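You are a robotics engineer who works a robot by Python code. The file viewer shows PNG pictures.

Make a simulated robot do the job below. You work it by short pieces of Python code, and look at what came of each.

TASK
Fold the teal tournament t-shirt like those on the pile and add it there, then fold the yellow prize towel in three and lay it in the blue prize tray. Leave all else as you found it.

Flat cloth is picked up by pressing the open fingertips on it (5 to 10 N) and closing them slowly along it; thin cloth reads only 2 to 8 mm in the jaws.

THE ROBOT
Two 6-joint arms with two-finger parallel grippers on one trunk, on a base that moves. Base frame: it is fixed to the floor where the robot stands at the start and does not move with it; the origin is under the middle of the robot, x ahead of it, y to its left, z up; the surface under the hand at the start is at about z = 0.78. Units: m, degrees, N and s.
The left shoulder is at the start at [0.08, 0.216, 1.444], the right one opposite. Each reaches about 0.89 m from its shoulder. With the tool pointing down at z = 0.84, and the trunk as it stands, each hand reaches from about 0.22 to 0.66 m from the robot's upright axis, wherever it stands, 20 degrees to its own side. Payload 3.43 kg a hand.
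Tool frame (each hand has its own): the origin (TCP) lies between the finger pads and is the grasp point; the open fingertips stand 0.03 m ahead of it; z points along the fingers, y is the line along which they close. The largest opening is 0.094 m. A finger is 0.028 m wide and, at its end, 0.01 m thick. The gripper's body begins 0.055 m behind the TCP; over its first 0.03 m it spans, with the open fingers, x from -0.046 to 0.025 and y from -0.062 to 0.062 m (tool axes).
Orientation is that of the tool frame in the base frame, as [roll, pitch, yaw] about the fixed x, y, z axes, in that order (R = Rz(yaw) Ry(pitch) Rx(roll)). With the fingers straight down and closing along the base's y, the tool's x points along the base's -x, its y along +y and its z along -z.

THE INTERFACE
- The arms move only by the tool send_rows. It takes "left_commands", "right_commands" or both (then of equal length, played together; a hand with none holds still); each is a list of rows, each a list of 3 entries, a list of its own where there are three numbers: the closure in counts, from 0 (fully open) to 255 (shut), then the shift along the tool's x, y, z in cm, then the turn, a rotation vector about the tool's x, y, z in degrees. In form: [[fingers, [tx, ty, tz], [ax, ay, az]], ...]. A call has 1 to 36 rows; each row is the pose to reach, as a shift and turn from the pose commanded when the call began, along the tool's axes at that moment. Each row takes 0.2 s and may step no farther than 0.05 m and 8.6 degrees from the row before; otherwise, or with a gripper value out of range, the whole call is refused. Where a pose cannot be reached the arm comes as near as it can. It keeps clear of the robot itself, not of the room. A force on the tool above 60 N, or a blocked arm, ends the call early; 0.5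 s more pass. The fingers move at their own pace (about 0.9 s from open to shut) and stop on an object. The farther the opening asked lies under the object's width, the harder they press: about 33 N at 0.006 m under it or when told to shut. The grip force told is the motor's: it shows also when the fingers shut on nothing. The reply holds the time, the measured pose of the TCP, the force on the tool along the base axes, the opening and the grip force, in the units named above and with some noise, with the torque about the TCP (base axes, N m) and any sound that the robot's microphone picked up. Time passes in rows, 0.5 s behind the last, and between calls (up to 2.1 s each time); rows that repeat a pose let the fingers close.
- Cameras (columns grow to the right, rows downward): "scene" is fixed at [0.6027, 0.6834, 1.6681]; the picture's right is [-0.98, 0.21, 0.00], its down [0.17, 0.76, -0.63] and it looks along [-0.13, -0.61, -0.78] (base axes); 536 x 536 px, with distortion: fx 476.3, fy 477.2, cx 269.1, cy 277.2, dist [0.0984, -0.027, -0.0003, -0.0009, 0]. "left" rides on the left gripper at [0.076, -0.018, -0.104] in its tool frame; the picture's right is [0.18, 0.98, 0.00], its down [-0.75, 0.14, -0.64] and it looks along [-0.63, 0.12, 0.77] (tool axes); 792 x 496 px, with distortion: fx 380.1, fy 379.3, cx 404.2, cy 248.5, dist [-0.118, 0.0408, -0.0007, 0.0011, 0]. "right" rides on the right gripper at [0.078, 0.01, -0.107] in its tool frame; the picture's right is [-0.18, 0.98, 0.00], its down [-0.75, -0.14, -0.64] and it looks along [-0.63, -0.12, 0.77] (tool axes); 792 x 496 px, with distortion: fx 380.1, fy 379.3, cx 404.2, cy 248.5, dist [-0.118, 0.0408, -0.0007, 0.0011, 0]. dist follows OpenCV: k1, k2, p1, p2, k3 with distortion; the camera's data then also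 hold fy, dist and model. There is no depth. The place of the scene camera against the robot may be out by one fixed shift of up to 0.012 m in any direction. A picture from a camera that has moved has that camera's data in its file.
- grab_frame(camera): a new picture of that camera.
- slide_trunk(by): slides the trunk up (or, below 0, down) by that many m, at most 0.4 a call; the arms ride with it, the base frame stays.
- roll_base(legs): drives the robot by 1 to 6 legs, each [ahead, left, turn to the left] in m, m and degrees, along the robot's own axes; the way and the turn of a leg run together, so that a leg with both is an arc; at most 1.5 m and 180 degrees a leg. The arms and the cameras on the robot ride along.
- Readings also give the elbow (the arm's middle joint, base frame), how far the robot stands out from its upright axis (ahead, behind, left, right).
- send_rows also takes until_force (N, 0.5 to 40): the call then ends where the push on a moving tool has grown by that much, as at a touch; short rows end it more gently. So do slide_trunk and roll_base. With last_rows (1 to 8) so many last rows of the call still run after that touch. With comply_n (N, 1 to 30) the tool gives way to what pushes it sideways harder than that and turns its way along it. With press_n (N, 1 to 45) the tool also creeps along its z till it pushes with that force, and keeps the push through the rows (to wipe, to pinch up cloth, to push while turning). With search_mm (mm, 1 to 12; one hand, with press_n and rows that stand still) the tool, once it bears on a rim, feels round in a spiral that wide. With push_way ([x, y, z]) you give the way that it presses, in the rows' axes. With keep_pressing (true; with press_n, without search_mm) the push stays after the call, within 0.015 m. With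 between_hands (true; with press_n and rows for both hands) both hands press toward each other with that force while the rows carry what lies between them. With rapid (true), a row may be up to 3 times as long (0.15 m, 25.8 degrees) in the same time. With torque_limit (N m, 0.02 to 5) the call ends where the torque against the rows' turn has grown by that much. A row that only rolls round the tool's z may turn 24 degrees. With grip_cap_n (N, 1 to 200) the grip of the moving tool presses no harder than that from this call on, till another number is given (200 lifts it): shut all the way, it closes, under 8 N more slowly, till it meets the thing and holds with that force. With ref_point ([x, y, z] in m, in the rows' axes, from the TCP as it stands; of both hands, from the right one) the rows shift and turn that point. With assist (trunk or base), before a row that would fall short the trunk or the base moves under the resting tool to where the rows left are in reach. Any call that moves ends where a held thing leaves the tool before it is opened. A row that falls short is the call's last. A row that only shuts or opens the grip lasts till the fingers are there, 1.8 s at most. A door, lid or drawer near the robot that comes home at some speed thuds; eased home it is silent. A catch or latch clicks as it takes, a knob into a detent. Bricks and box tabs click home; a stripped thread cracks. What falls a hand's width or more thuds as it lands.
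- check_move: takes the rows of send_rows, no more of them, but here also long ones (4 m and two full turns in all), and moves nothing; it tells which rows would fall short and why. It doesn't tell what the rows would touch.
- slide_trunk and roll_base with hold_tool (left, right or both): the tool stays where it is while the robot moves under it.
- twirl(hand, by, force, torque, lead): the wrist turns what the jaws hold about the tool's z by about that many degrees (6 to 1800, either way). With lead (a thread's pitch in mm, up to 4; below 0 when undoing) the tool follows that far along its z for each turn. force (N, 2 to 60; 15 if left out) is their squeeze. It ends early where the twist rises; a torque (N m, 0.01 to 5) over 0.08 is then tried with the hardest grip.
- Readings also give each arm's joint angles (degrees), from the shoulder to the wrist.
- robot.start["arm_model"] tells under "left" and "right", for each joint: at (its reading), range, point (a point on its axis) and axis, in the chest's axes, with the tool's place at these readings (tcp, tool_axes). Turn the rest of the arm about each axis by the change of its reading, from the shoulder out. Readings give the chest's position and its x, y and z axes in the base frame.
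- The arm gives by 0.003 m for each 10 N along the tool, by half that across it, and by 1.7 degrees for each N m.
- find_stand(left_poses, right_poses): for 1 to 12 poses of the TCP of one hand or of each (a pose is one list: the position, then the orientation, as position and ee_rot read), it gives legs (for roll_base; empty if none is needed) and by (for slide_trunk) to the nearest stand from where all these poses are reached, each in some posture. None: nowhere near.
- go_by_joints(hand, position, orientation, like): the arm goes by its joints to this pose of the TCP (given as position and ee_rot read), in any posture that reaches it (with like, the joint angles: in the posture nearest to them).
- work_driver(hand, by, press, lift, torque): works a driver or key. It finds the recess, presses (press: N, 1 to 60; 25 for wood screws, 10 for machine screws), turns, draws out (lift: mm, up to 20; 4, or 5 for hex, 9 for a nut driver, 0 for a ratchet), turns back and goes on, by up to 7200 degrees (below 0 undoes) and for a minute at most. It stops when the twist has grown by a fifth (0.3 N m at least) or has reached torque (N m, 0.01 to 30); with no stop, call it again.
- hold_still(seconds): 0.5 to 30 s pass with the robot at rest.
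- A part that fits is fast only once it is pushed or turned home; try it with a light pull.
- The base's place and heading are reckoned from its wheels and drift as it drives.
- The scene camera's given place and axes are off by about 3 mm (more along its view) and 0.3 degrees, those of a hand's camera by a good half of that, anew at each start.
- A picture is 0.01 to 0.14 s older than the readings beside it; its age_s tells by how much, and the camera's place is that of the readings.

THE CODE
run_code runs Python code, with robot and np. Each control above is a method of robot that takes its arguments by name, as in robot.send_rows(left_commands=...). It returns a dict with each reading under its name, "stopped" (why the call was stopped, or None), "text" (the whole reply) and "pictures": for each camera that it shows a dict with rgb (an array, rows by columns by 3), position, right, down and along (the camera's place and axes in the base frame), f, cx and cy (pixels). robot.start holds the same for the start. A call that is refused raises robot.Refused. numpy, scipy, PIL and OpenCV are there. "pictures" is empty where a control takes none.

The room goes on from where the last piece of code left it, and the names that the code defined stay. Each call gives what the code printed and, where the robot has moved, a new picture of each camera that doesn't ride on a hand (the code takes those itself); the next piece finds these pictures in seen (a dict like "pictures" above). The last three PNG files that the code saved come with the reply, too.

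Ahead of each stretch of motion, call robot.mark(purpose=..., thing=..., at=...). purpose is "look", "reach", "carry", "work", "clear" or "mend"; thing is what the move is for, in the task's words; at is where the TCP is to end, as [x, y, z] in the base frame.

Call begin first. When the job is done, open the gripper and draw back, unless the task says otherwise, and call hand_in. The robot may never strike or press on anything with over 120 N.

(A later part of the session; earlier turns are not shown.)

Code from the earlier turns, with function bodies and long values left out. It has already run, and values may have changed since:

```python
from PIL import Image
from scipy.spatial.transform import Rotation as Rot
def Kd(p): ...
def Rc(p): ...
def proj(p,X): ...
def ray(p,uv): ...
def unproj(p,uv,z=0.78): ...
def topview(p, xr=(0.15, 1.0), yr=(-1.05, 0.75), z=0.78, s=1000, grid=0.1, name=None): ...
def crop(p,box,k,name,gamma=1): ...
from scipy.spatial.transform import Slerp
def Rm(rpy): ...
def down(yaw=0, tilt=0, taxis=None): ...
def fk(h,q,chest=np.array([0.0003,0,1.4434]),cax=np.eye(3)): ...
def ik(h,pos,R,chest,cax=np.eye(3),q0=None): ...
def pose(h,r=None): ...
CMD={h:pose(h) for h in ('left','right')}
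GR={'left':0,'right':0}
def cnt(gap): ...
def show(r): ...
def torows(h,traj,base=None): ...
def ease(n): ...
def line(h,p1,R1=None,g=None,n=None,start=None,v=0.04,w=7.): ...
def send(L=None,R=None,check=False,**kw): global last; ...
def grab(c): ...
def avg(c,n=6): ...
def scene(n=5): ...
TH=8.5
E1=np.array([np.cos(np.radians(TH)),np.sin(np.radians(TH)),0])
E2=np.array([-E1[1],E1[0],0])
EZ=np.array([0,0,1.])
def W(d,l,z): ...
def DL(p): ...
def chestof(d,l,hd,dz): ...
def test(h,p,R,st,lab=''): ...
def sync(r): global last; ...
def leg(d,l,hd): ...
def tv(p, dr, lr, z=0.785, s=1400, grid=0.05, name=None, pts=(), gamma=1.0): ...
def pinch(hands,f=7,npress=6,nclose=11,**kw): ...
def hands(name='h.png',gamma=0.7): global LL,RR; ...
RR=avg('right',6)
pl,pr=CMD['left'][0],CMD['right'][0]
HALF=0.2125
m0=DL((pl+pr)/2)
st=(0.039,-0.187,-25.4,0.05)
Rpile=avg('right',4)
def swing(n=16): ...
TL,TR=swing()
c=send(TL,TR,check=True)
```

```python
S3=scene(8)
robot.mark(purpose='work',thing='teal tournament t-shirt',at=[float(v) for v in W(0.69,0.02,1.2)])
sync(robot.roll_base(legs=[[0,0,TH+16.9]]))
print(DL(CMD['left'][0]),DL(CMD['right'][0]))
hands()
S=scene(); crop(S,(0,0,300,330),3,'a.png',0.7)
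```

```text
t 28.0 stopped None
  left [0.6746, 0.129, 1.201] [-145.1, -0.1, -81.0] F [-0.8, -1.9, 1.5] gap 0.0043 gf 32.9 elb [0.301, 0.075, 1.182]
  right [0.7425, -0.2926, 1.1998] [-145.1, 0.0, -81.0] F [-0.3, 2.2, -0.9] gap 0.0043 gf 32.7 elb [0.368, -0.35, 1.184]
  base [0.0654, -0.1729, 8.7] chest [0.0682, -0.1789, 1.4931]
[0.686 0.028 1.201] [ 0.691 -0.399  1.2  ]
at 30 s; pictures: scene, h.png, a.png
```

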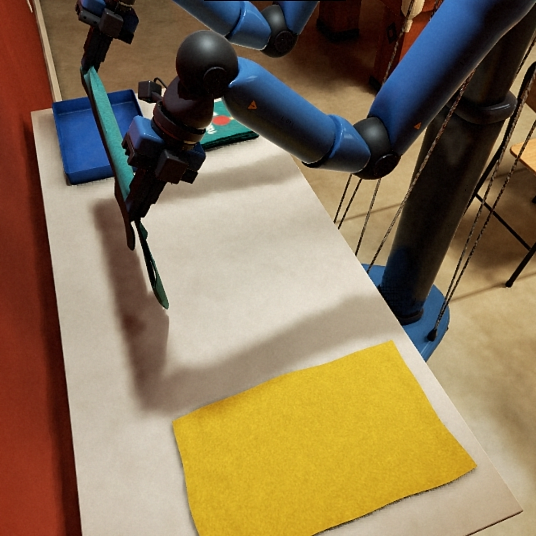

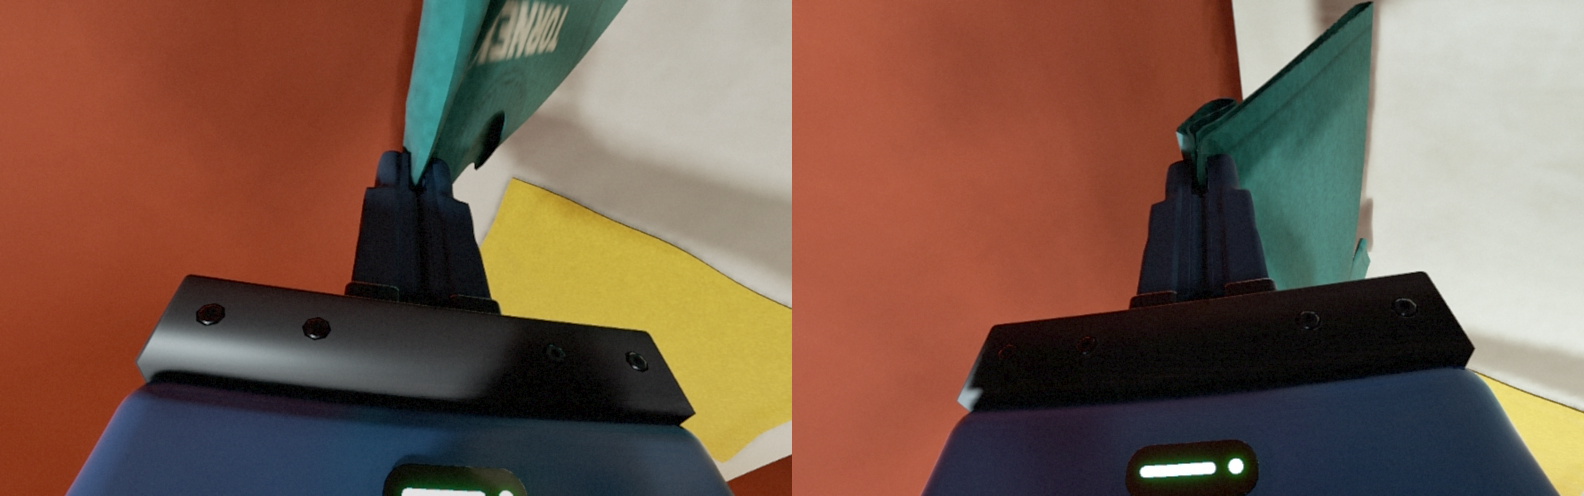

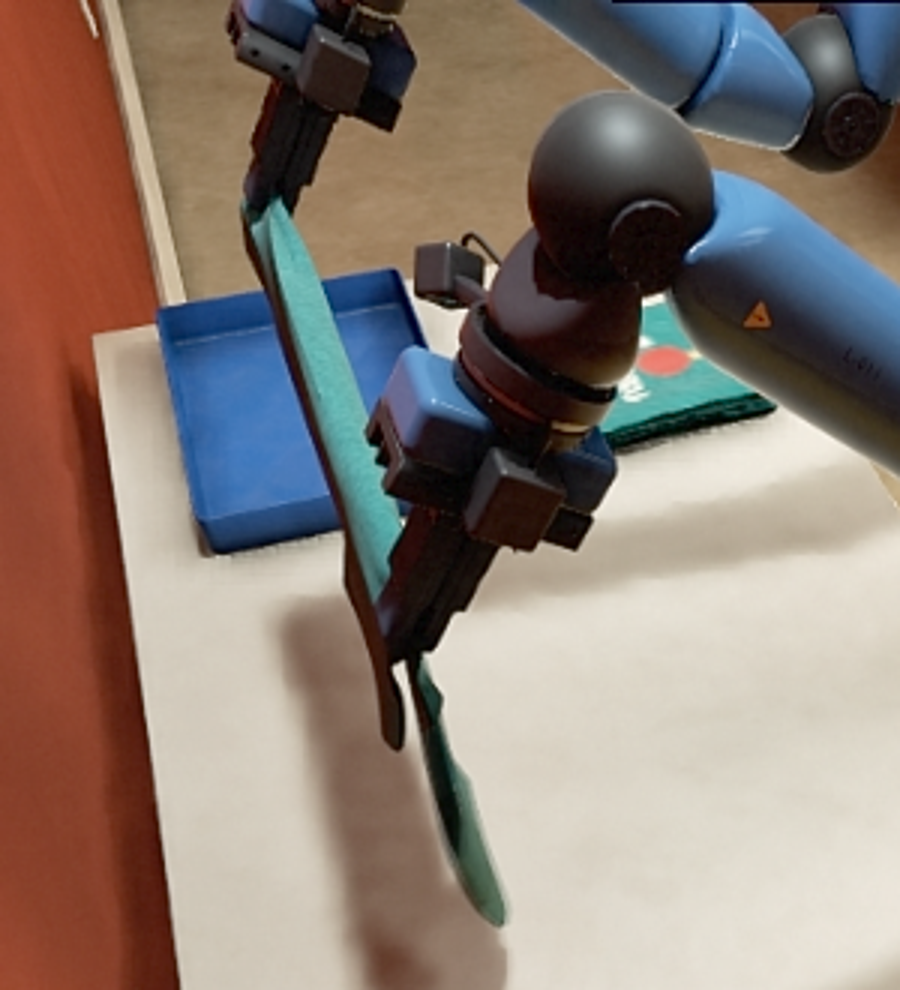

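```python
def tip2tcp(p,R): return np.array(p)-0.03*R.apply([0,0,1])
def tipof(h): return CMD[h][0]+0.03*CMD[h][1].apply([0,0,1])
def poly(P,n,easing=True):
    P=np.array(P,float); s=np.r_[0,np.cumsum(np.linalg.norm(np.diff(P[:,:3],axis=0),axis=1))]; s/=s[-1]
    from scipy.interpolate import PchipInterpolator
    return PchipInterpolator(s,P)(ease(n) if easing else np.arange(1,n+1)/n)
t0=DL(tipof('left')); t1=DL(tipof('right')); print(t0,t1)
path=poly([[0.706,0,1.175,35],[0.675,0,1.135,35],[0.60,0,1.07,35],[0.45,0,0.93,31],[0.325,0,0.815,25],[0.30,0,0.797,25]],22)
TL=[];TR=[]
for d,_,z,t in path:
    R=down(TH+90,t,TH)
    TL.append((tip2tcp(W(d,0.027,z),R),R,255)); TR.append((tip2tcp(W(d,-0.398,z),R),R,255))
c=send(TL,TR,check=True)
if 'every row' in c['text']:
    robot.mark(purpose='work',thing='teal tournament t-shirt',at=[float(v) for v in TL[-1][0]])
    send(TL,TR)
    hands()
    S=scene(); tv(S,(0.2,0.85),(-0.55,0.2),name='a.png')
```

```text
[0.703 0.028 1.176] [ 0.708 -0.399  1.175]
every row is in reach
t 35.1 stopped None
  left [0.2811, 0.0695, 0.8236] [-154.8, 0.1, -81.7] F [-1.3, -1.6, 2.0] gap 0.0043 gf 32.9 elb [-0.073, 0.027, 1.181]
  right [0.3433, -0.3503, 0.8244] [-155.0, -0.2, -81.5] F [-0.4, 1.0, -0.3] gap 0.0043 gf 33.0 elb [-0.006, -0.417, 1.182]
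  base [0.0654, -0.1728, 8.6] chest [0.0672, -0.1776, 1.4931]
   ["left joints allow a turn about the tool's z of: [260.0, -80.0]", "right joints allow a turn about the tool's z of: [260.0, -80.0]"]
at 35 s; pictures: scene, h.png, a.png
```

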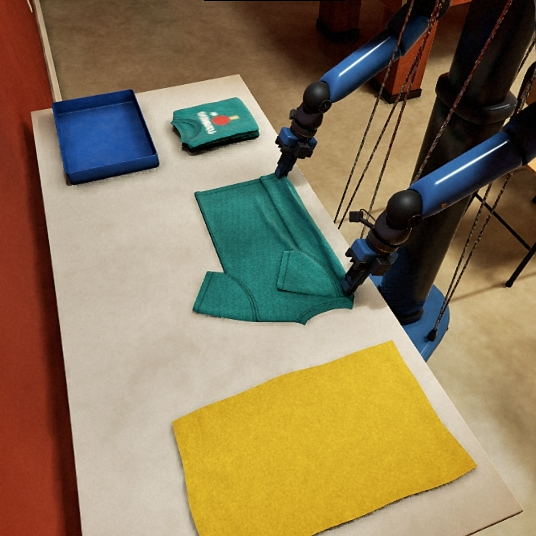

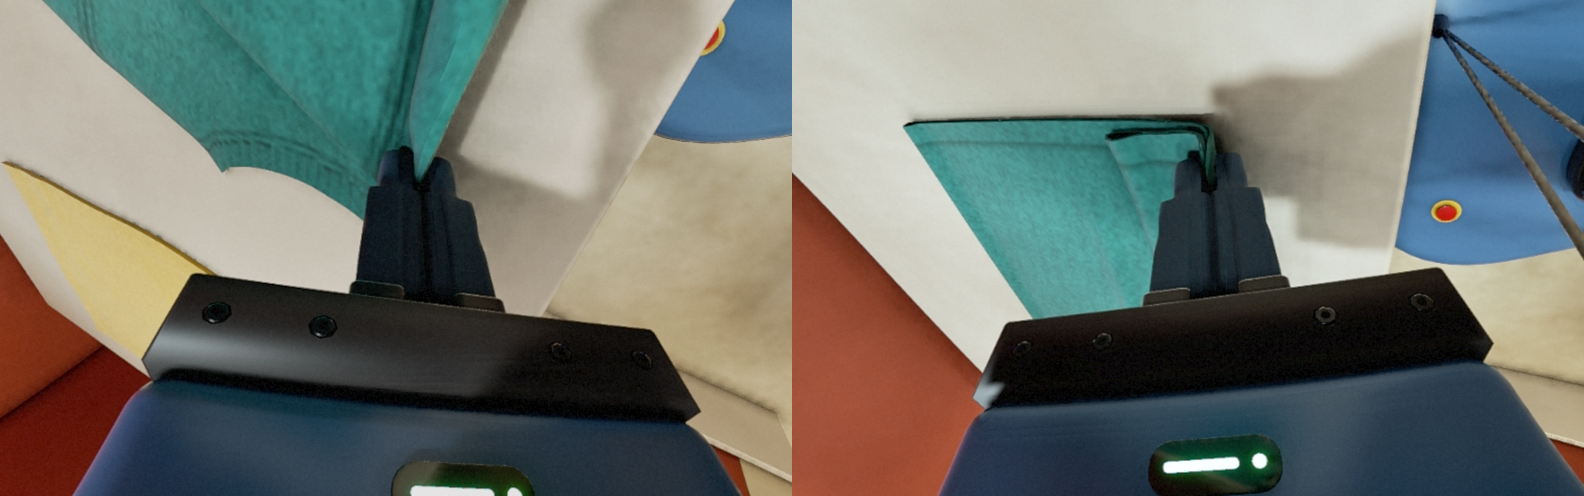

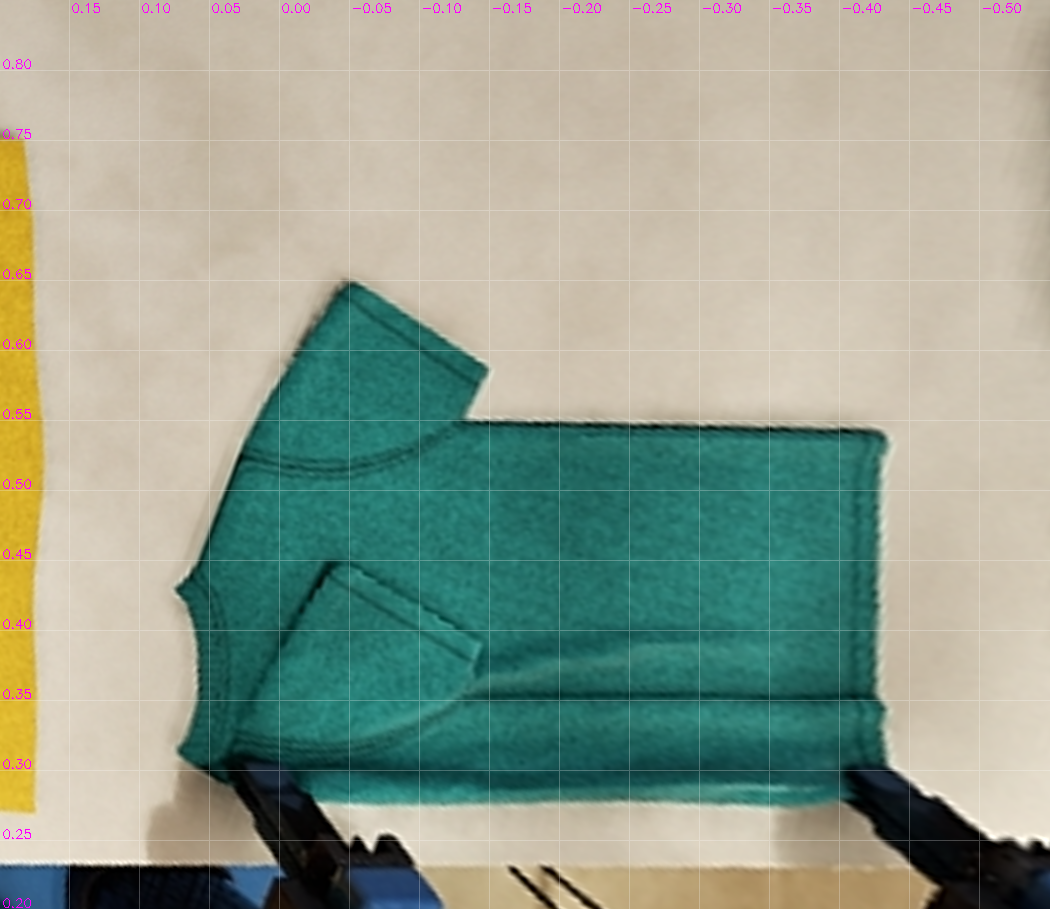

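```python
def spline(h,wps,n,easing=True):
    # wps: list of (pos,R,grip) after the current pose; smooth path, parametrised by length (+turn)
    from scipy.interpolate import PchipInterpolator
    P=np.array([CMD[h][0]]+[w[0] for w in wps],float); Rs=Rot.concatenate([CMD[h][1]]+[w[1] for w in wps]); G=[GR[h]]+[w[2] for w in wps]
    ds=np.maximum(np.linalg.norm(np.diff(P,axis=0),axis=1),(Rs[:-1].inv()*Rs[1:]).magnitude()*0.3)+1e-4
    s=np.r_[0,np.cumsum(ds)]; s/=s[-1]; u=np.clip(ease(n) if easing else np.arange(1,n+1)/n,0,1)
    Pp=PchipInterpolator(s,P)(u); Rr=Slerp(s,Rs)(u); idx=np.clip(np.searchsorted(s,u),1,len(G)-1)
    return [(Pp[i],Rr[i],G[idx[i]]) for i in range(n)]
G1=cnt(0.038)
T={}
for h,tg,yaw in (('left',W(0.60,-0.085,0.90),57),('right',W(0.522,-0.405,0.90),90)):
    p,R=CMD[h]
    T[h]=[(p,R,cnt(0.018)),(p,R,G1),(p,R,G1)]+spline(h,[(p-0.018*E1+0.012*EZ,R,G1),(p-0.025*E1+0.06*EZ,R,G1),(tg,down(TH+yaw),G1)],15)
c=send(T['left'],T['right'],check=True)
if 'every row' in c['text']:
    robot.mark(purpose='clear',thing='teal tournament t-shirt',at=[float(v) for v in T['left'][-1][0]])
    send(T['left'],T['right'])
    hands()
    S=scene(); tv(S,(0.2,0.85),(-0.55,0.2),name='a.png')
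    a=tv(LL,(0.25,0.7),(-0.25,0.15),s=2000,gamma=0.7); b=tv(RR,(0.25,0.7),(-0.55,-0.15),s=2000,gamma=0.7); Image.fromarray(np.hstack([a,b])).save('b.png')
```

```text
every row is in reach
t 40.1 stopped None
  left [0.6079, 0.0049, 0.8994] [179.8, 0.0, -114.5] F [-1.2, 0.2, 1.2] gap 0.0383 gf 0.1 elb [0.297, 0.032, 1.178]
  right [0.5777, -0.3233, 0.9] [179.8, 0.0, -81.4] F [1.1, 1.1, 1.4] gap 0.0383 gf 0.1 elb [0.261, -0.367, 1.139]
  base [0.0655, -0.1728, 8.6] chest [0.0698, -0.1776, 1.493]
   ["left joints allow a turn about the tool's z of: [240.0, -100.0]", "right joints allow a turn about the tool's z of: [260.0, -80.0]"]
at 40 s; pictures: scene, h.png, a.png, b.png
```

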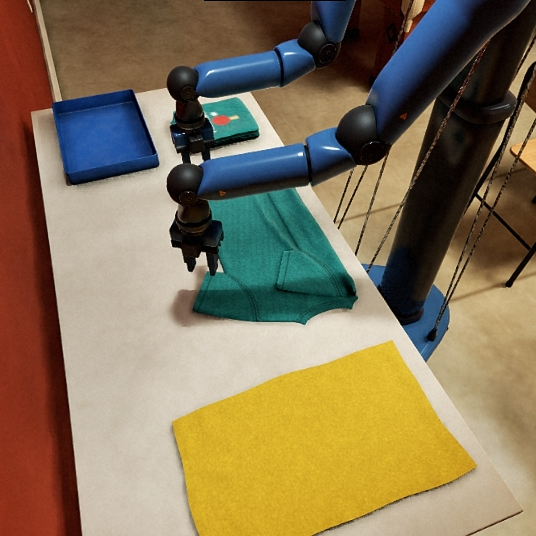

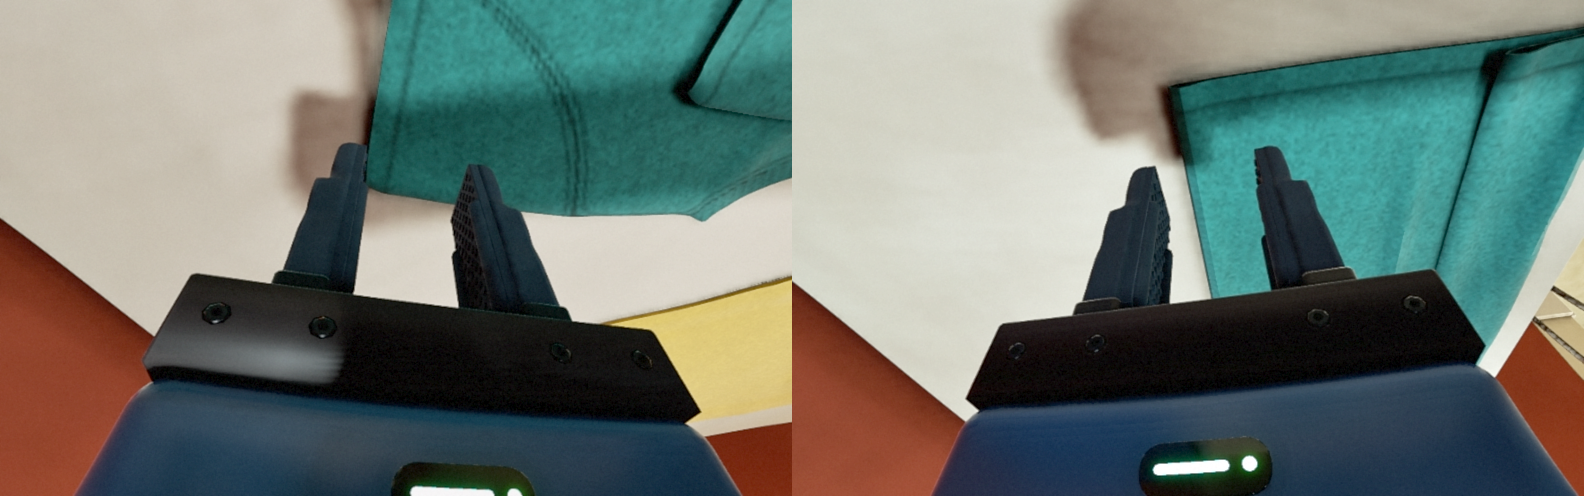

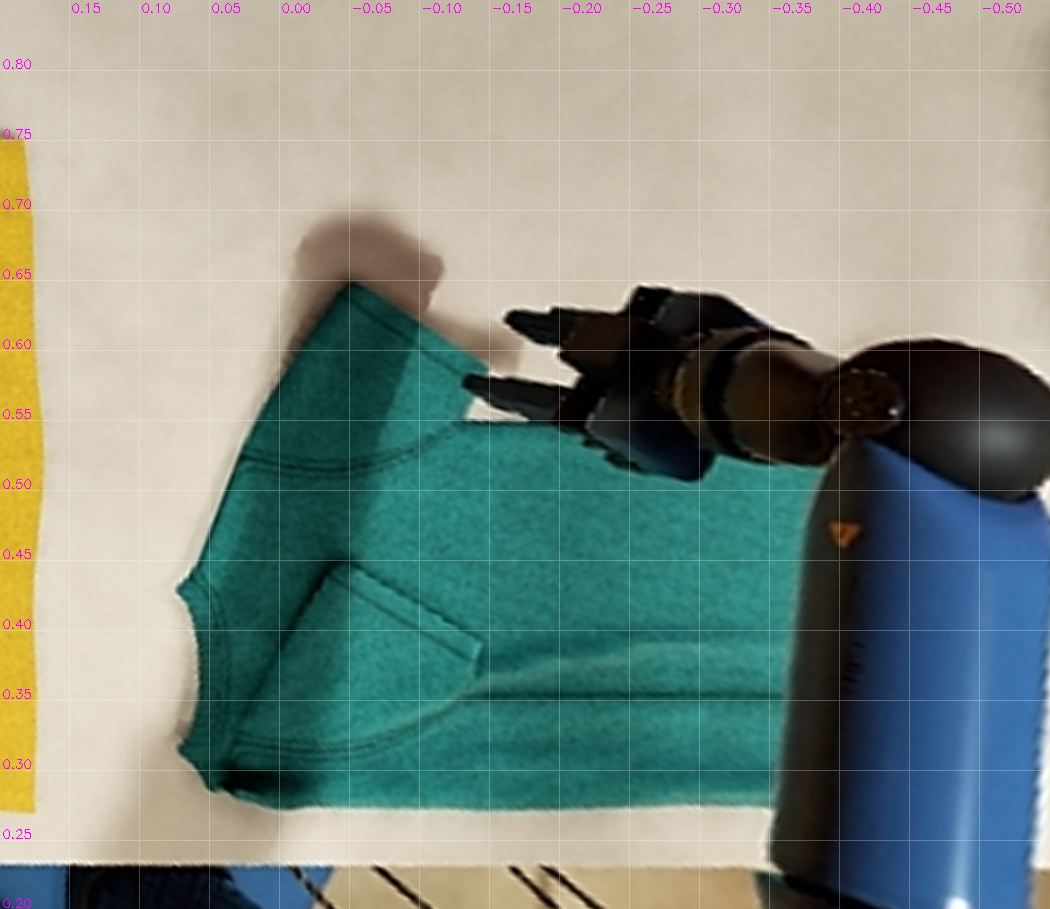

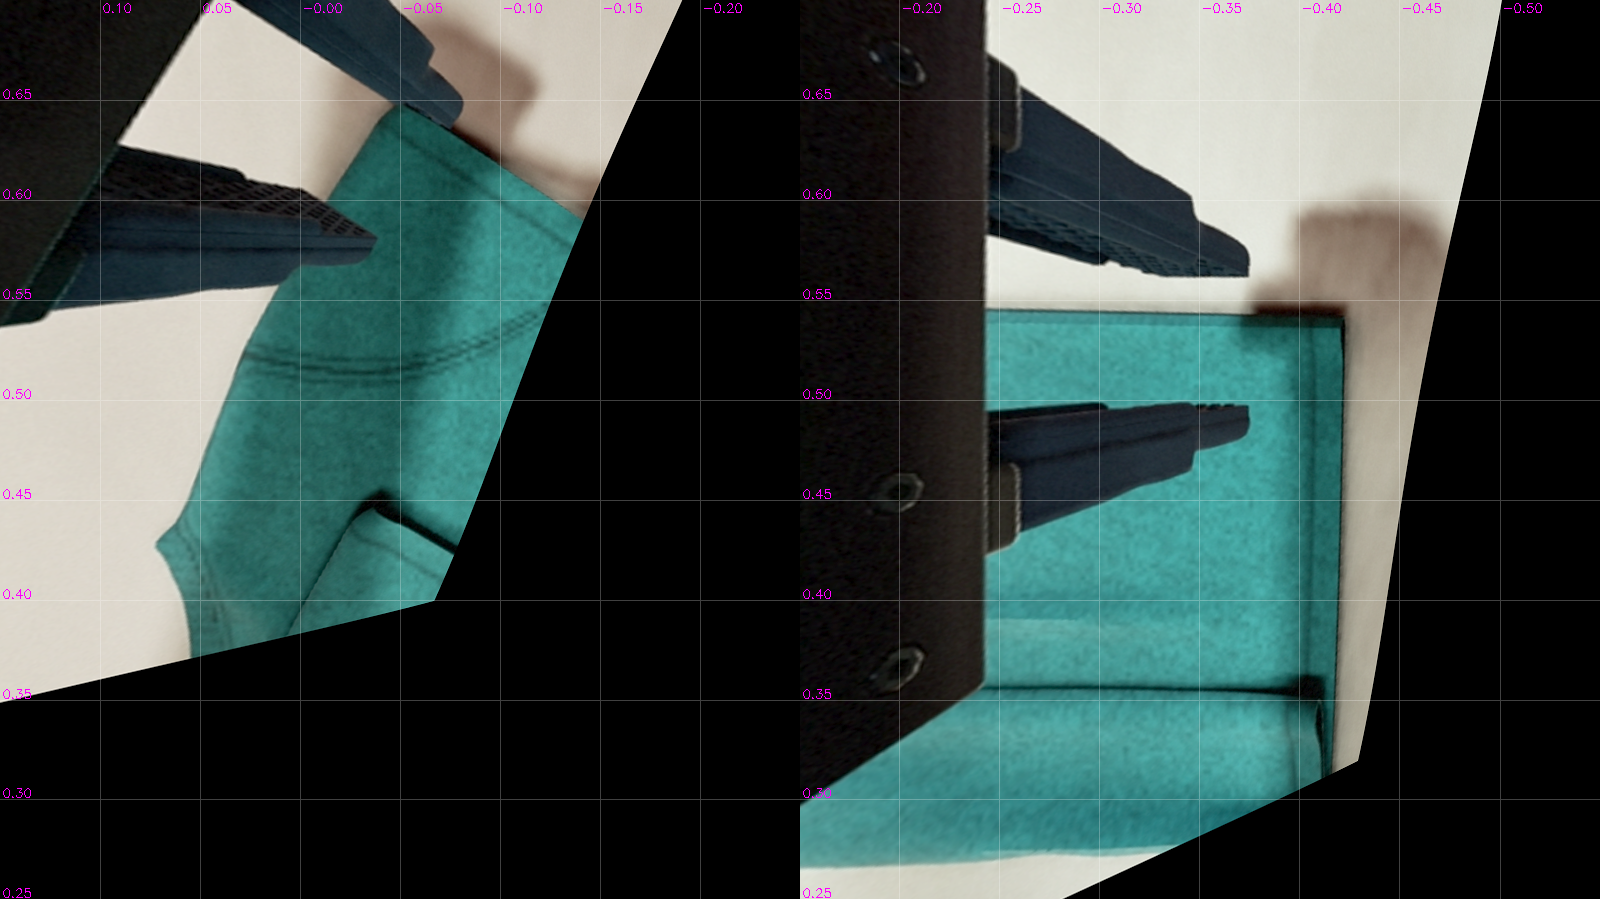

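```python
S=scene(8); crop(S,(260,230,380,335),9,'a.png',0.6)
RR=avg('right',5); crop(RR,(560,0,792,330),4,'b.png',0.7)
```

```text
at 40 s; pictures: a.png, b.png
```

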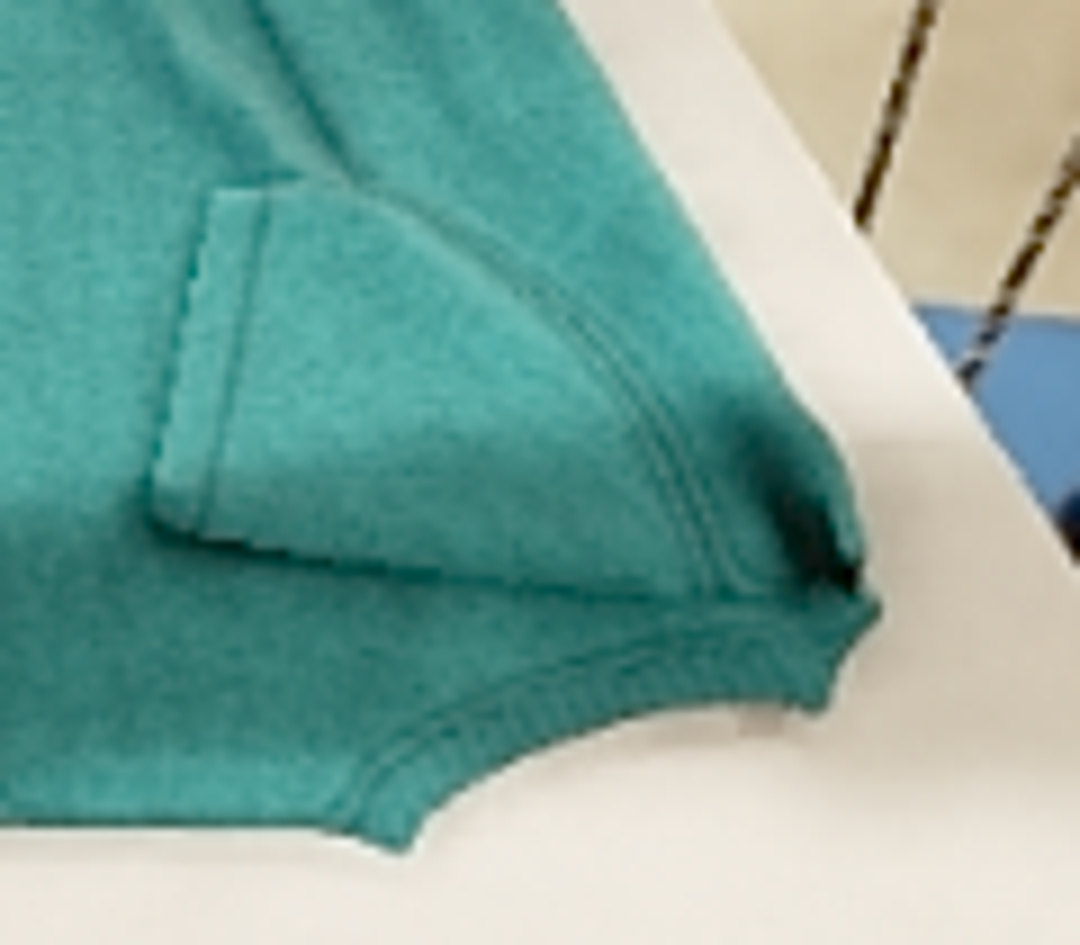

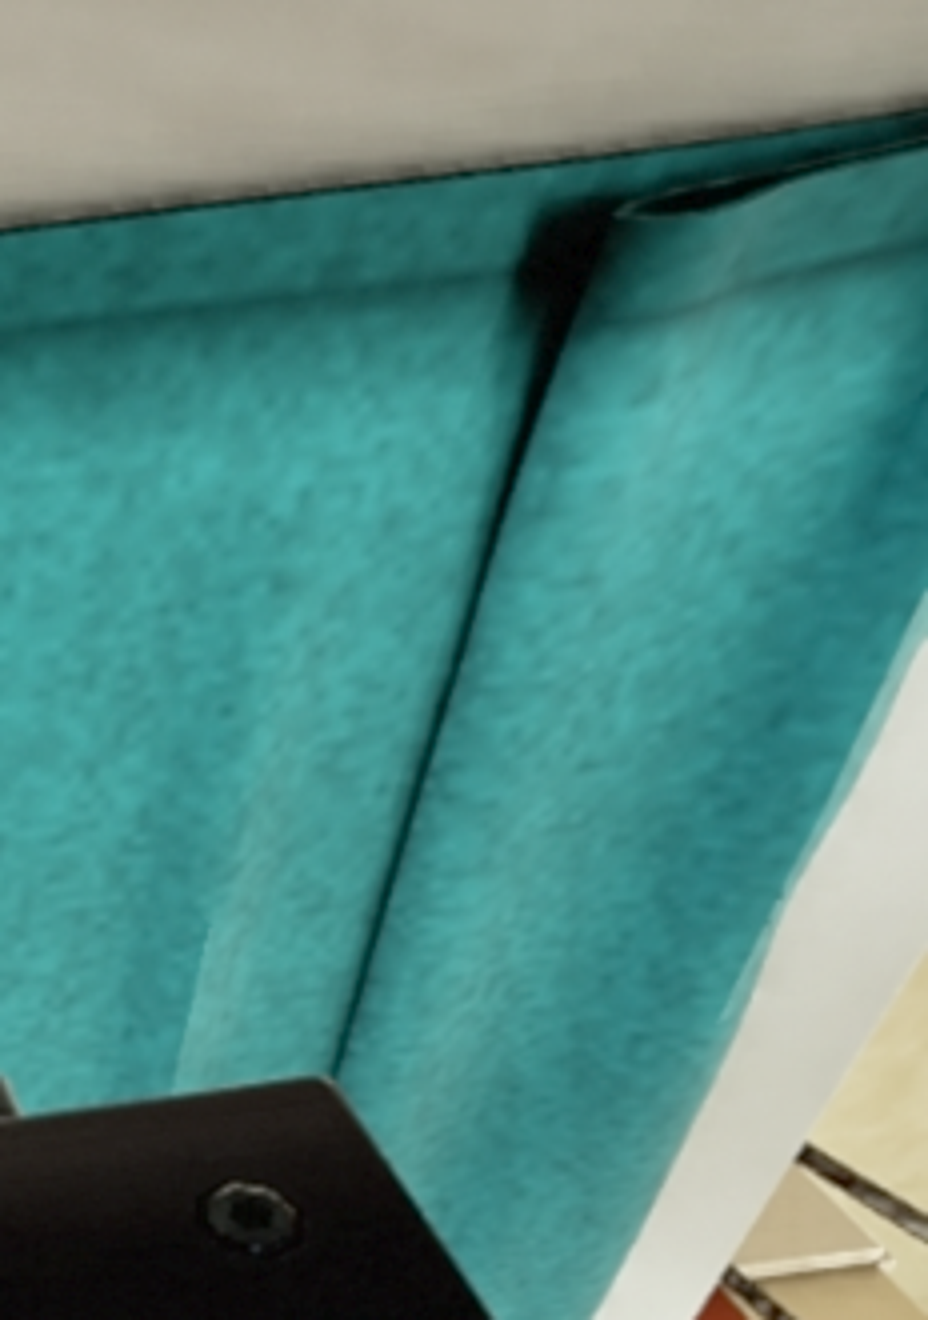

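```python
def pinch2(spec,f=7,npress=3,nclose=8):
    # spec: hand -> world shift of the TCP while the jaws close
    T={}
    for h,sh in spec.items():
        p,R=CMD[h]; g=GR[h]; sh=np.array(sh,float)
        gs=[int(round(g+(255-g)*(i+1)/nclose)) for i in range(nclose)]
        T[h]=[(p,R,g)]*npress+[(p+sh*max(0,i)/nclose,R,gs[i]) for i in range(nclose)]+[(p+sh,R,255)]*2
    return send(T.get('left'),T.get('right'),press_n=f)
PL=W(0.596,-0.083,0.8145); PR=W(0.517,-0.400,0.8145)
robot.mark(purpose='reach',thing='teal tournament t-shirt',at=[float(v) for v in PL])
sync(robot.slide_trunk(by=-0.07))
send(line('left',PL,down(TH+57),n=3),line('right',PR,down(TH+90),n=3))
nL=-0.839*E1+0.545*E2
pinch2({'left':0.016*nL,'right':-0.016*E1})
hands()
```

```text
t 41.5 stopped None
  left [0.6068, 0.0049, 0.8308] [-180.0, 0.1, -114.5] F [-1.9, -0.8, 0.7] gap 0.0383 gf 0.0 elb [0.296, 0.032, 1.108]
  right [0.5767, -0.323, 0.8314] [-179.9, 0.0, -81.4] F [0.6, 1.3, 2.0] gap 0.0383 gf 0.0 elb [0.261, -0.367, 1.068]
  base [0.0654, -0.1728, 8.6] chest [0.0676, -0.1775, 1.4227]
t 42.6 stopped None
  left [0.6013, 0.0061, 0.8147] [-180.0, 0.1, -114.5] F [-2.1, -1.0, 1.2] gap 0.0383 gf 0.1 elb [0.294, 0.032, 1.107]
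  right [0.5704, -0.3197, 0.8137] [-180.0, 0.0, -81.5] F [1.4, 0.2, 3.2] gap 0.0383 gf 0.0 elb [0.258, -0.367, 1.067]
  base [0.0654, -0.1728, 8.6] chest [0.0677, -0.1775, 1.4228]
   ["left joints allow a turn about the tool's z of: [240.0, -100.0]", "right joints allow a turn about the tool's z of: [260.0, -80.0]"]
t 45.8 stopped None
  left [0.5878, 0.0121, 0.8127] [-179.5, 0.2, -114.6] F [1.0, -1.6, 7.9] gap 0.0038 gf 10.9 elb [0.278, 0.035, 1.098]
  right [0.5551, -0.3217, 0.8127] [179.9, 0.1, -81.5] F [1.9, 1.3, 6.3] gap 0.0041 gf 9.1 elb [0.243, -0.369, 1.064]
  base [0.0654, -0.1727, 8.6] chest [0.0666, -0.1777, 1.4227]
   ["left joints allow a turn about the tool's z of: [240.0, -100.0]", "right joints allow a turn about the tool's z of: [260.0, -80.0]"]
at 46 s; pictures: scene, h.png
```

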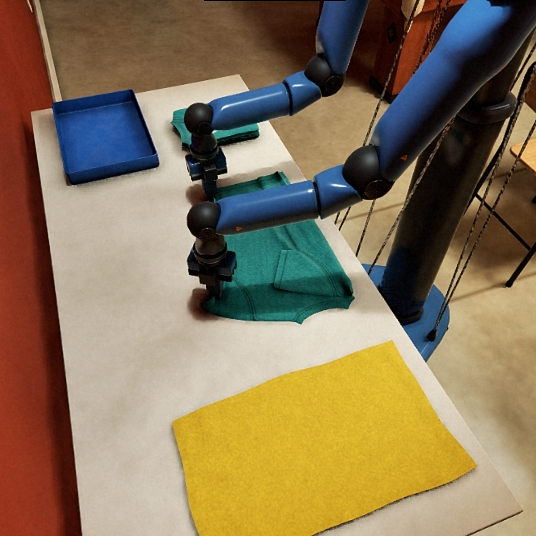

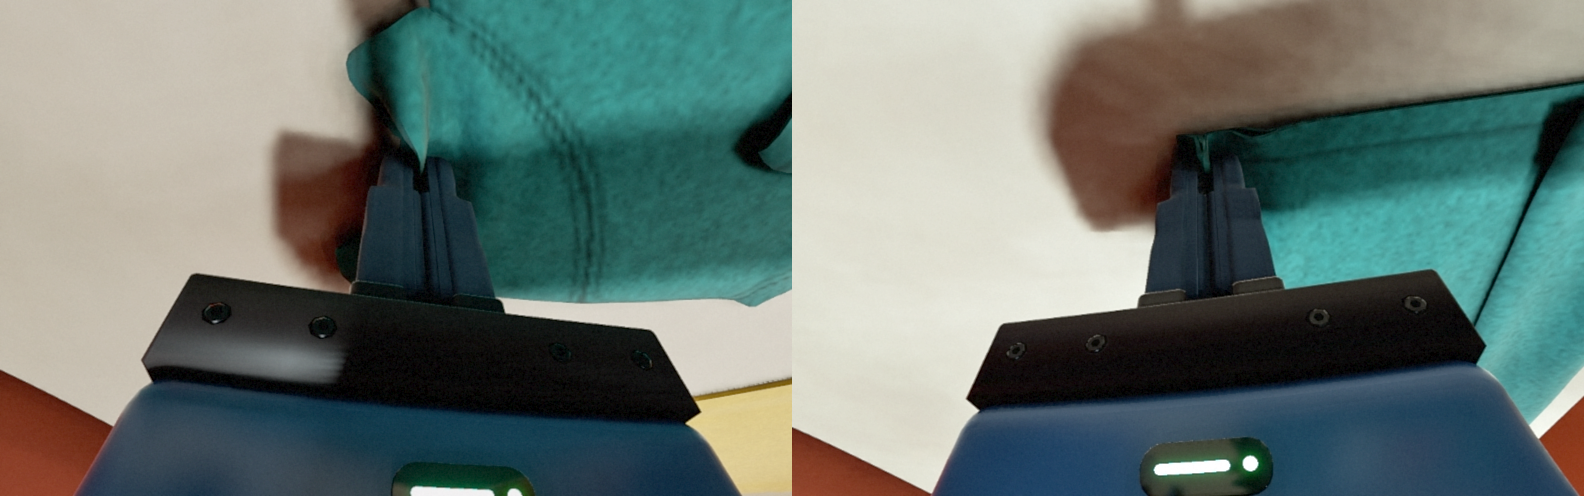

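```python
def tilt(R,t,az):
    a=np.radians(az); d=np.array([np.cos(a),np.sin(a),0]); return Rot.from_rotvec(np.cross([0,0,-1],d)*np.radians(t))*R
tl=DL(tipof('left')); tr=DL(tipof('right')); print(tl,tr)
TL=[];TR=[]
for s in ease(18):
    ph=np.pi*s; c=(1-np.cos(ph))/2; c=0.75*c+0.25*s
    yaw=TH+57+66*c
    R=tilt(down(yaw,18*np.sin(ph),yaw),28*c,yaw-90)
    TL.append((tip2tcp(W(tl[0]+(0.362-tl[0])*c,tl[1],tl[2]+(0.798-tl[2])*s+0.088*np.sin(ph)),R),R,255))
    R=down(TH+90,28*c,TH)
    TR.append((tip2tcp(W(tr[0]+(0.436-tr[0])*c,tr[1],tr[2]+(0.795-tr[2])*s+0.034*np.sin(ph)),R),R,255))
c=send(TL,TR,check=True)
if 'every row' in c['text']:
    robot.mark(purpose='work',thing='teal tournament t-shirt',at=[float(v) for v in TL[-1][0]])
    send(TL,TR)
    hands()
    S=scene(); tv(S,(0.2,0.65),(-0.55,0.2),name='a.png',z=0.79,s=1800)
```

```text
[ 0.583 -0.075  0.783] [ 0.501 -0.4    0.783]
left hand would fall short: row 18 (row 18: joint 6 at its end (1 is at the shoulder); short by 0.005 m and 1.0 degrees; another posture of the arm reaches the last pose; with assist the robot looks for a place from which the rows are in reach)
at 46 s; pictures: scene
```

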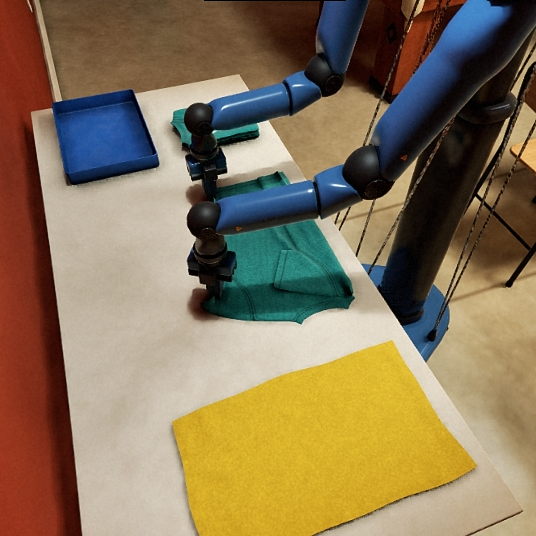

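```python
TL=[];TR=[]
for s in ease(18):
    ph=np.pi*s; c=(1-np.cos(ph))/2; c=0.75*c+0.25*s
    yaw=TH+57+58*c
    R=tilt(down(yaw,18*np.sin(ph),yaw),24*c,yaw-90)
    TL.append((tip2tcp(W(tl[0]+(0.362-tl[0])*c,tl[1],tl[2]+(0.798-tl[2])*s+0.088*np.sin(ph)),R),R,255))
    R=down(TH+90,28*c,TH)
    TR.append((tip2tcp(W(tr[0]+(0.436-tr[0])*c,tr[1],tr[2]+(0.795-tr[2])*s+0.034*np.sin(ph)),R),R,255))
c=send(TL,TR,check=True)
if 'every row' in c['text']:
    robot.mark(purpose='work',thing='teal tournament t-shirt',at=[float(v) for v in TL[-1][0]])
    send(TL,TR)
    hands()
    S=scene(); tv(S,(0.2,0.65),(-0.55,0.2),name='a.png',z=0.79,s=1800)
```

```text
every row is in reach
t 49.8 stopped None
  left [0.357, -0.0273, 0.8241] [-156.6, 0.0, -56.3] F [-2.0, -2.9, 2.5] gap 0.0038 gf 10.9 elb [0.031, 0.105, 1.073]
  right [0.4757, -0.3331, 0.8195] [-151.8, -0.1, -81.6] F [-1.5, 1.1, 2.2] gap 0.0041 gf 8.8 elb [0.073, -0.395, 1.075]
  base [0.0654, -0.1728, 8.6] chest [0.0671, -0.1774, 1.4228]
   ["left joints allow a turn about the tool's z of: [330.0, -10.0]", "right joints allow a turn about the tool's z of: [260.0, -80.0]"]
at 50 s; pictures: scene, h.png, a.png
```

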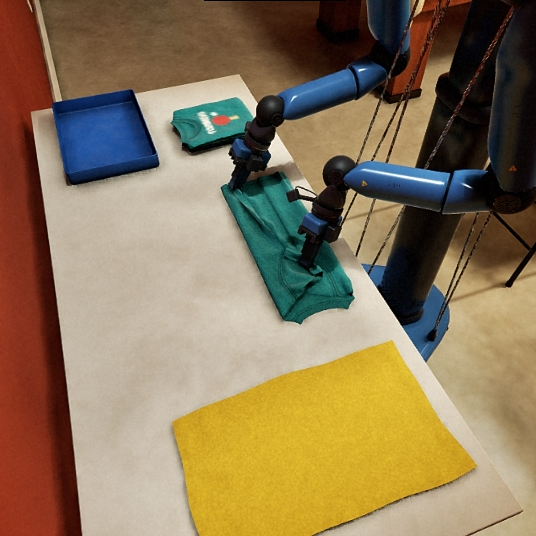

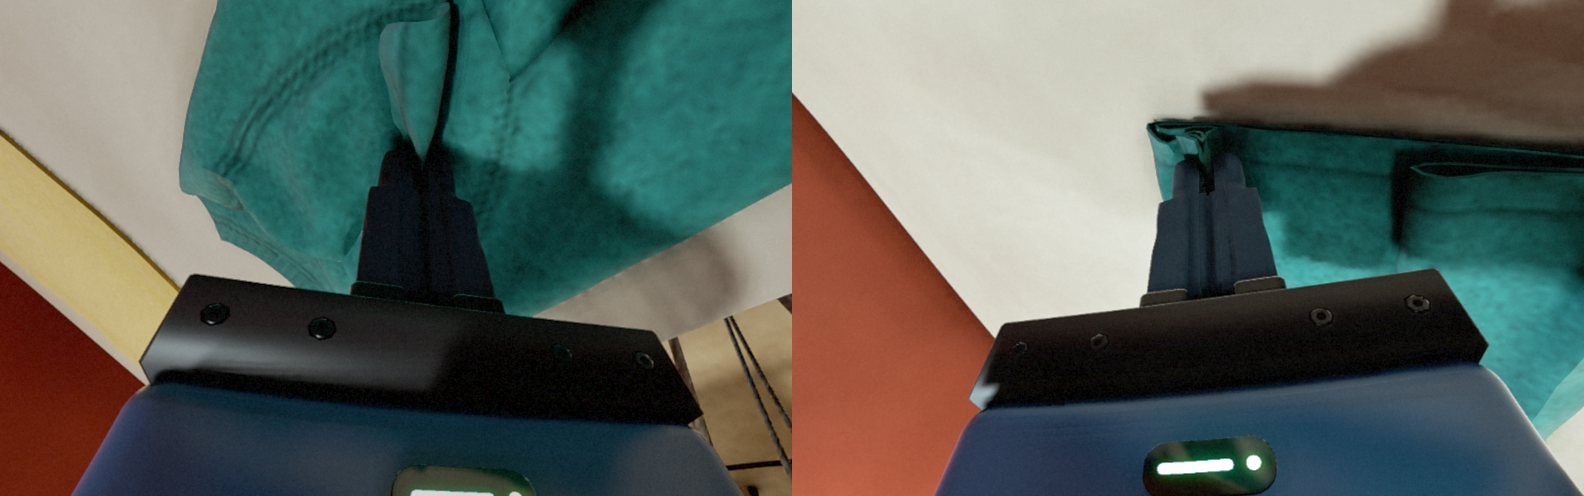

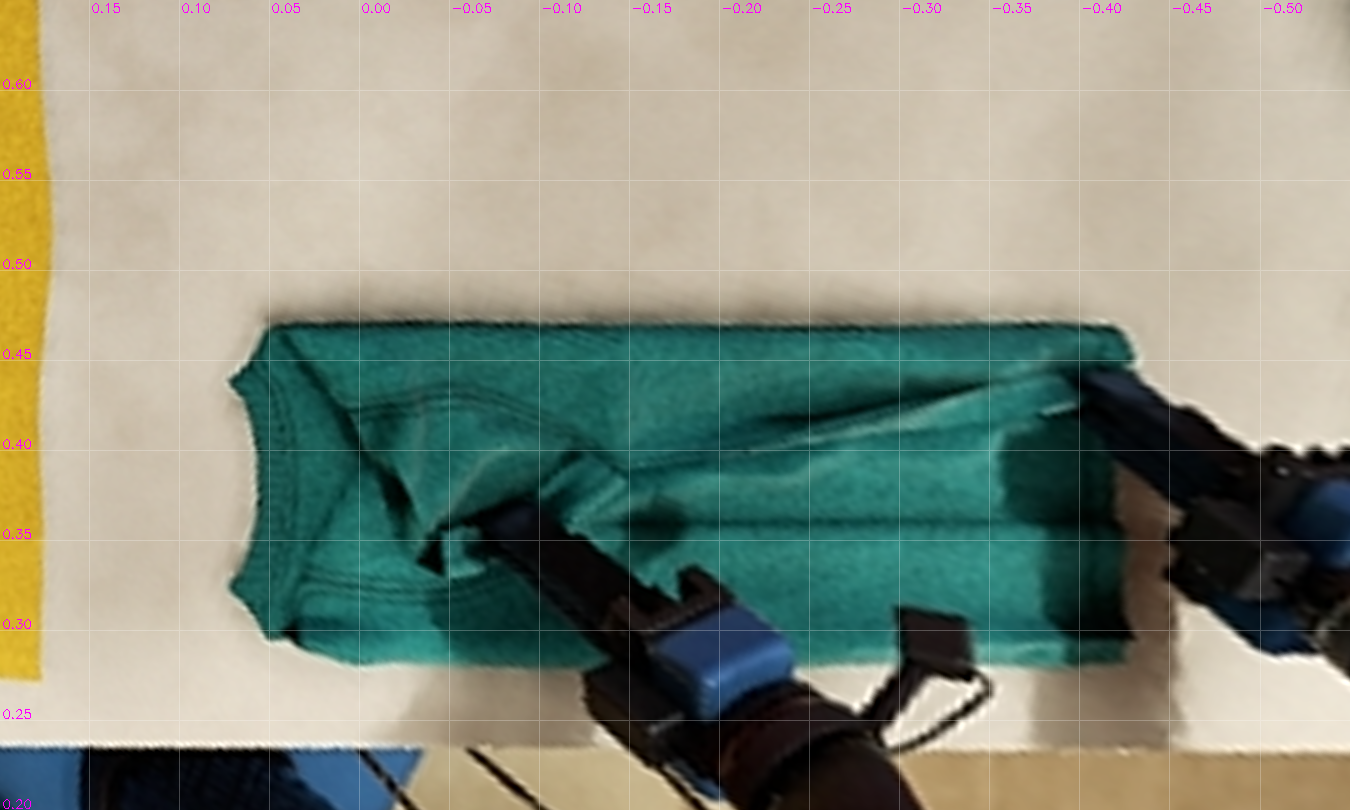

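```python
G1=cnt(0.028)
T={}
for h,yaw,zs,yend in (('left',115,0.802,80),('right',90,0.795,60)):
    p,R=CMD[h]; t=tipof(h); a=np.radians(TH+yaw-90); u=-np.array([np.cos(a),np.sin(a),0])
    Rv=down(TH+yaw,4,TH+yaw-90)
    t1=t+0.004*u; t1[2]=zs+0.002
    t2=t+0.045*u; t2[2]=zs
    t3=t+0.055*u; t3[2]=zs+0.03
    t4=t+0.03*u; t4[2]=0.89
    Rh=down(TH+yaw,16,TH+yaw-90)
    T[h]=[(p+0.002*EZ,R,cnt(0.014)),(p+0.004*EZ,R,G1)]+spline(h,[(tip2tcp(t1,Rh),Rh,G1),(tip2tcp(t2,Rv),Rv,G1),(tip2tcp(t3,Rv),Rv,G1),(tip2tcp(t4,down(TH+yend)),down(TH+yend,0),G1)],16,easing=False)
    T[h][2]=(T[h][2][0]+0.003*EZ,T[h][2][1],G1)
c=send(T['left'],T['right'],check=True)
if 'every row' in c['text']:
    robot.mark(purpose='clear',thing='teal tournament t-shirt',at=[float(v) for v in T['left'][-1][0]])
    send(T['left'],T['right'])
    hands()
    S=scene(); tv(S,(0.2,0.65),(-0.55,0.2),name='a.png',z=0.79,s=1800)
```

```text
every row is in reach
t 54.0 stopped None
  left [0.344, -0.0364, 0.9192] [179.5, -0.3, -91.4] F [-1.7, -1.7, 0.6] gap 0.0278 gf 0.1 elb [0.05, 0.071, 1.065]
  right [0.4601, -0.3353, 0.9178] [179.9, -0.2, -111.9] F [0.0, 0.3, 0.2] gap 0.0281 gf 0.1 elb [0.151, -0.383, 1.06]
  base [0.0654, -0.1727, 8.6] chest [0.0674, -0.1776, 1.4227]
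   ["left joints allow a turn about the tool's z of: [280.0, -60.0]", "right joints allow a turn about the tool's z of: [230.0, -110.0]"]
at 54 s; pictures: scene, h.png, a.png
```

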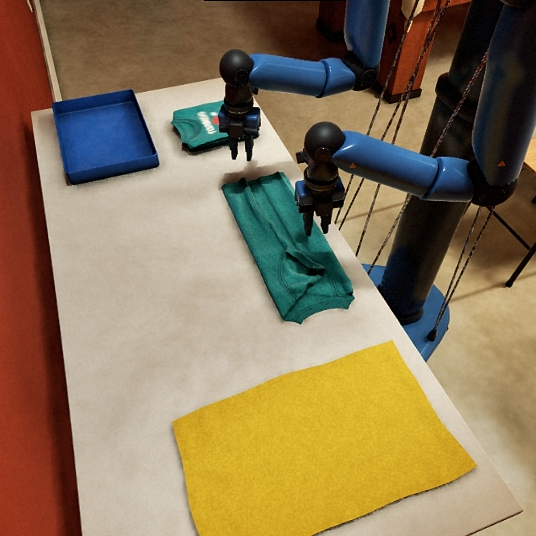

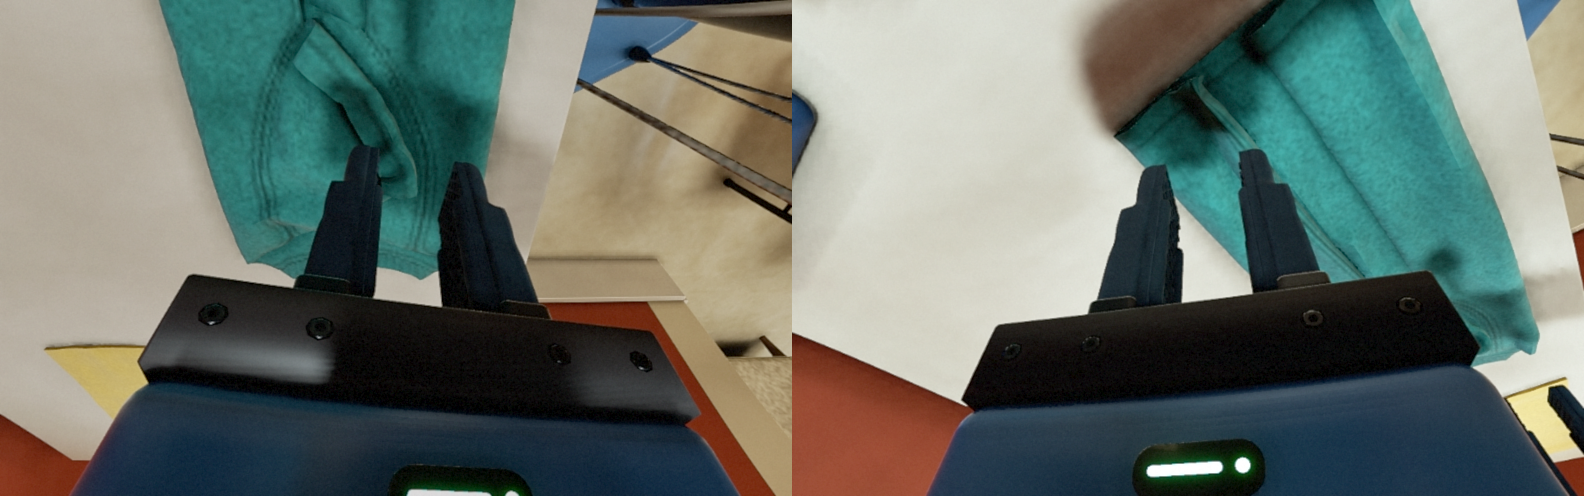

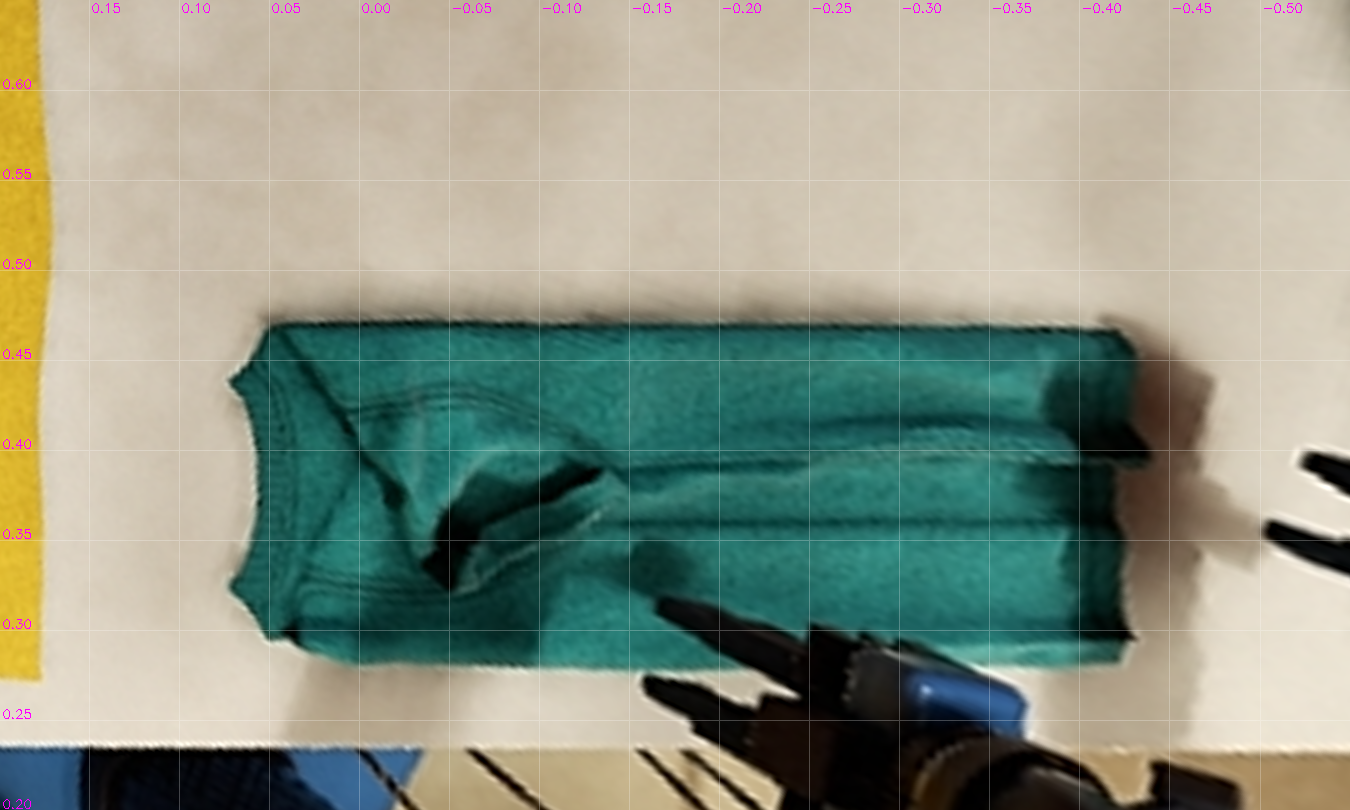

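```python
LL=avg('left',5); RR=avg('right',5)
a=Image.fromarray((255*(LL['rgb']/255.)**0.7).astype(np.uint8)).crop((190,0,500,290)).resize((930,870),Image.BICUBIC)
b=Image.fromarray((255*(RR['rgb']/255.)**0.7).astype(np.uint8)).crop((300,0,610,290)).resize((930,870),Image.BICUBIC)
Image.fromarray(np.hstack([np.array(a),np.array(b)])).save('a.png')
crop(scene(8),(210,160,370,335),6,'b.png',0.7)
a=tv(S3,(0.22,0.58),(-0.88,-0.52),z=0.81,s=2400,gamma=0.8); b=tv(Rpile,(0.22,0.58),(-0.88,-0.52),z=0.81,s=2400,gamma=0.8)
Image.fromarray(np.hstack([a,b])).save('c.png')
```

```text
at 54 s; pictures: a.png, b.png, c.png
```

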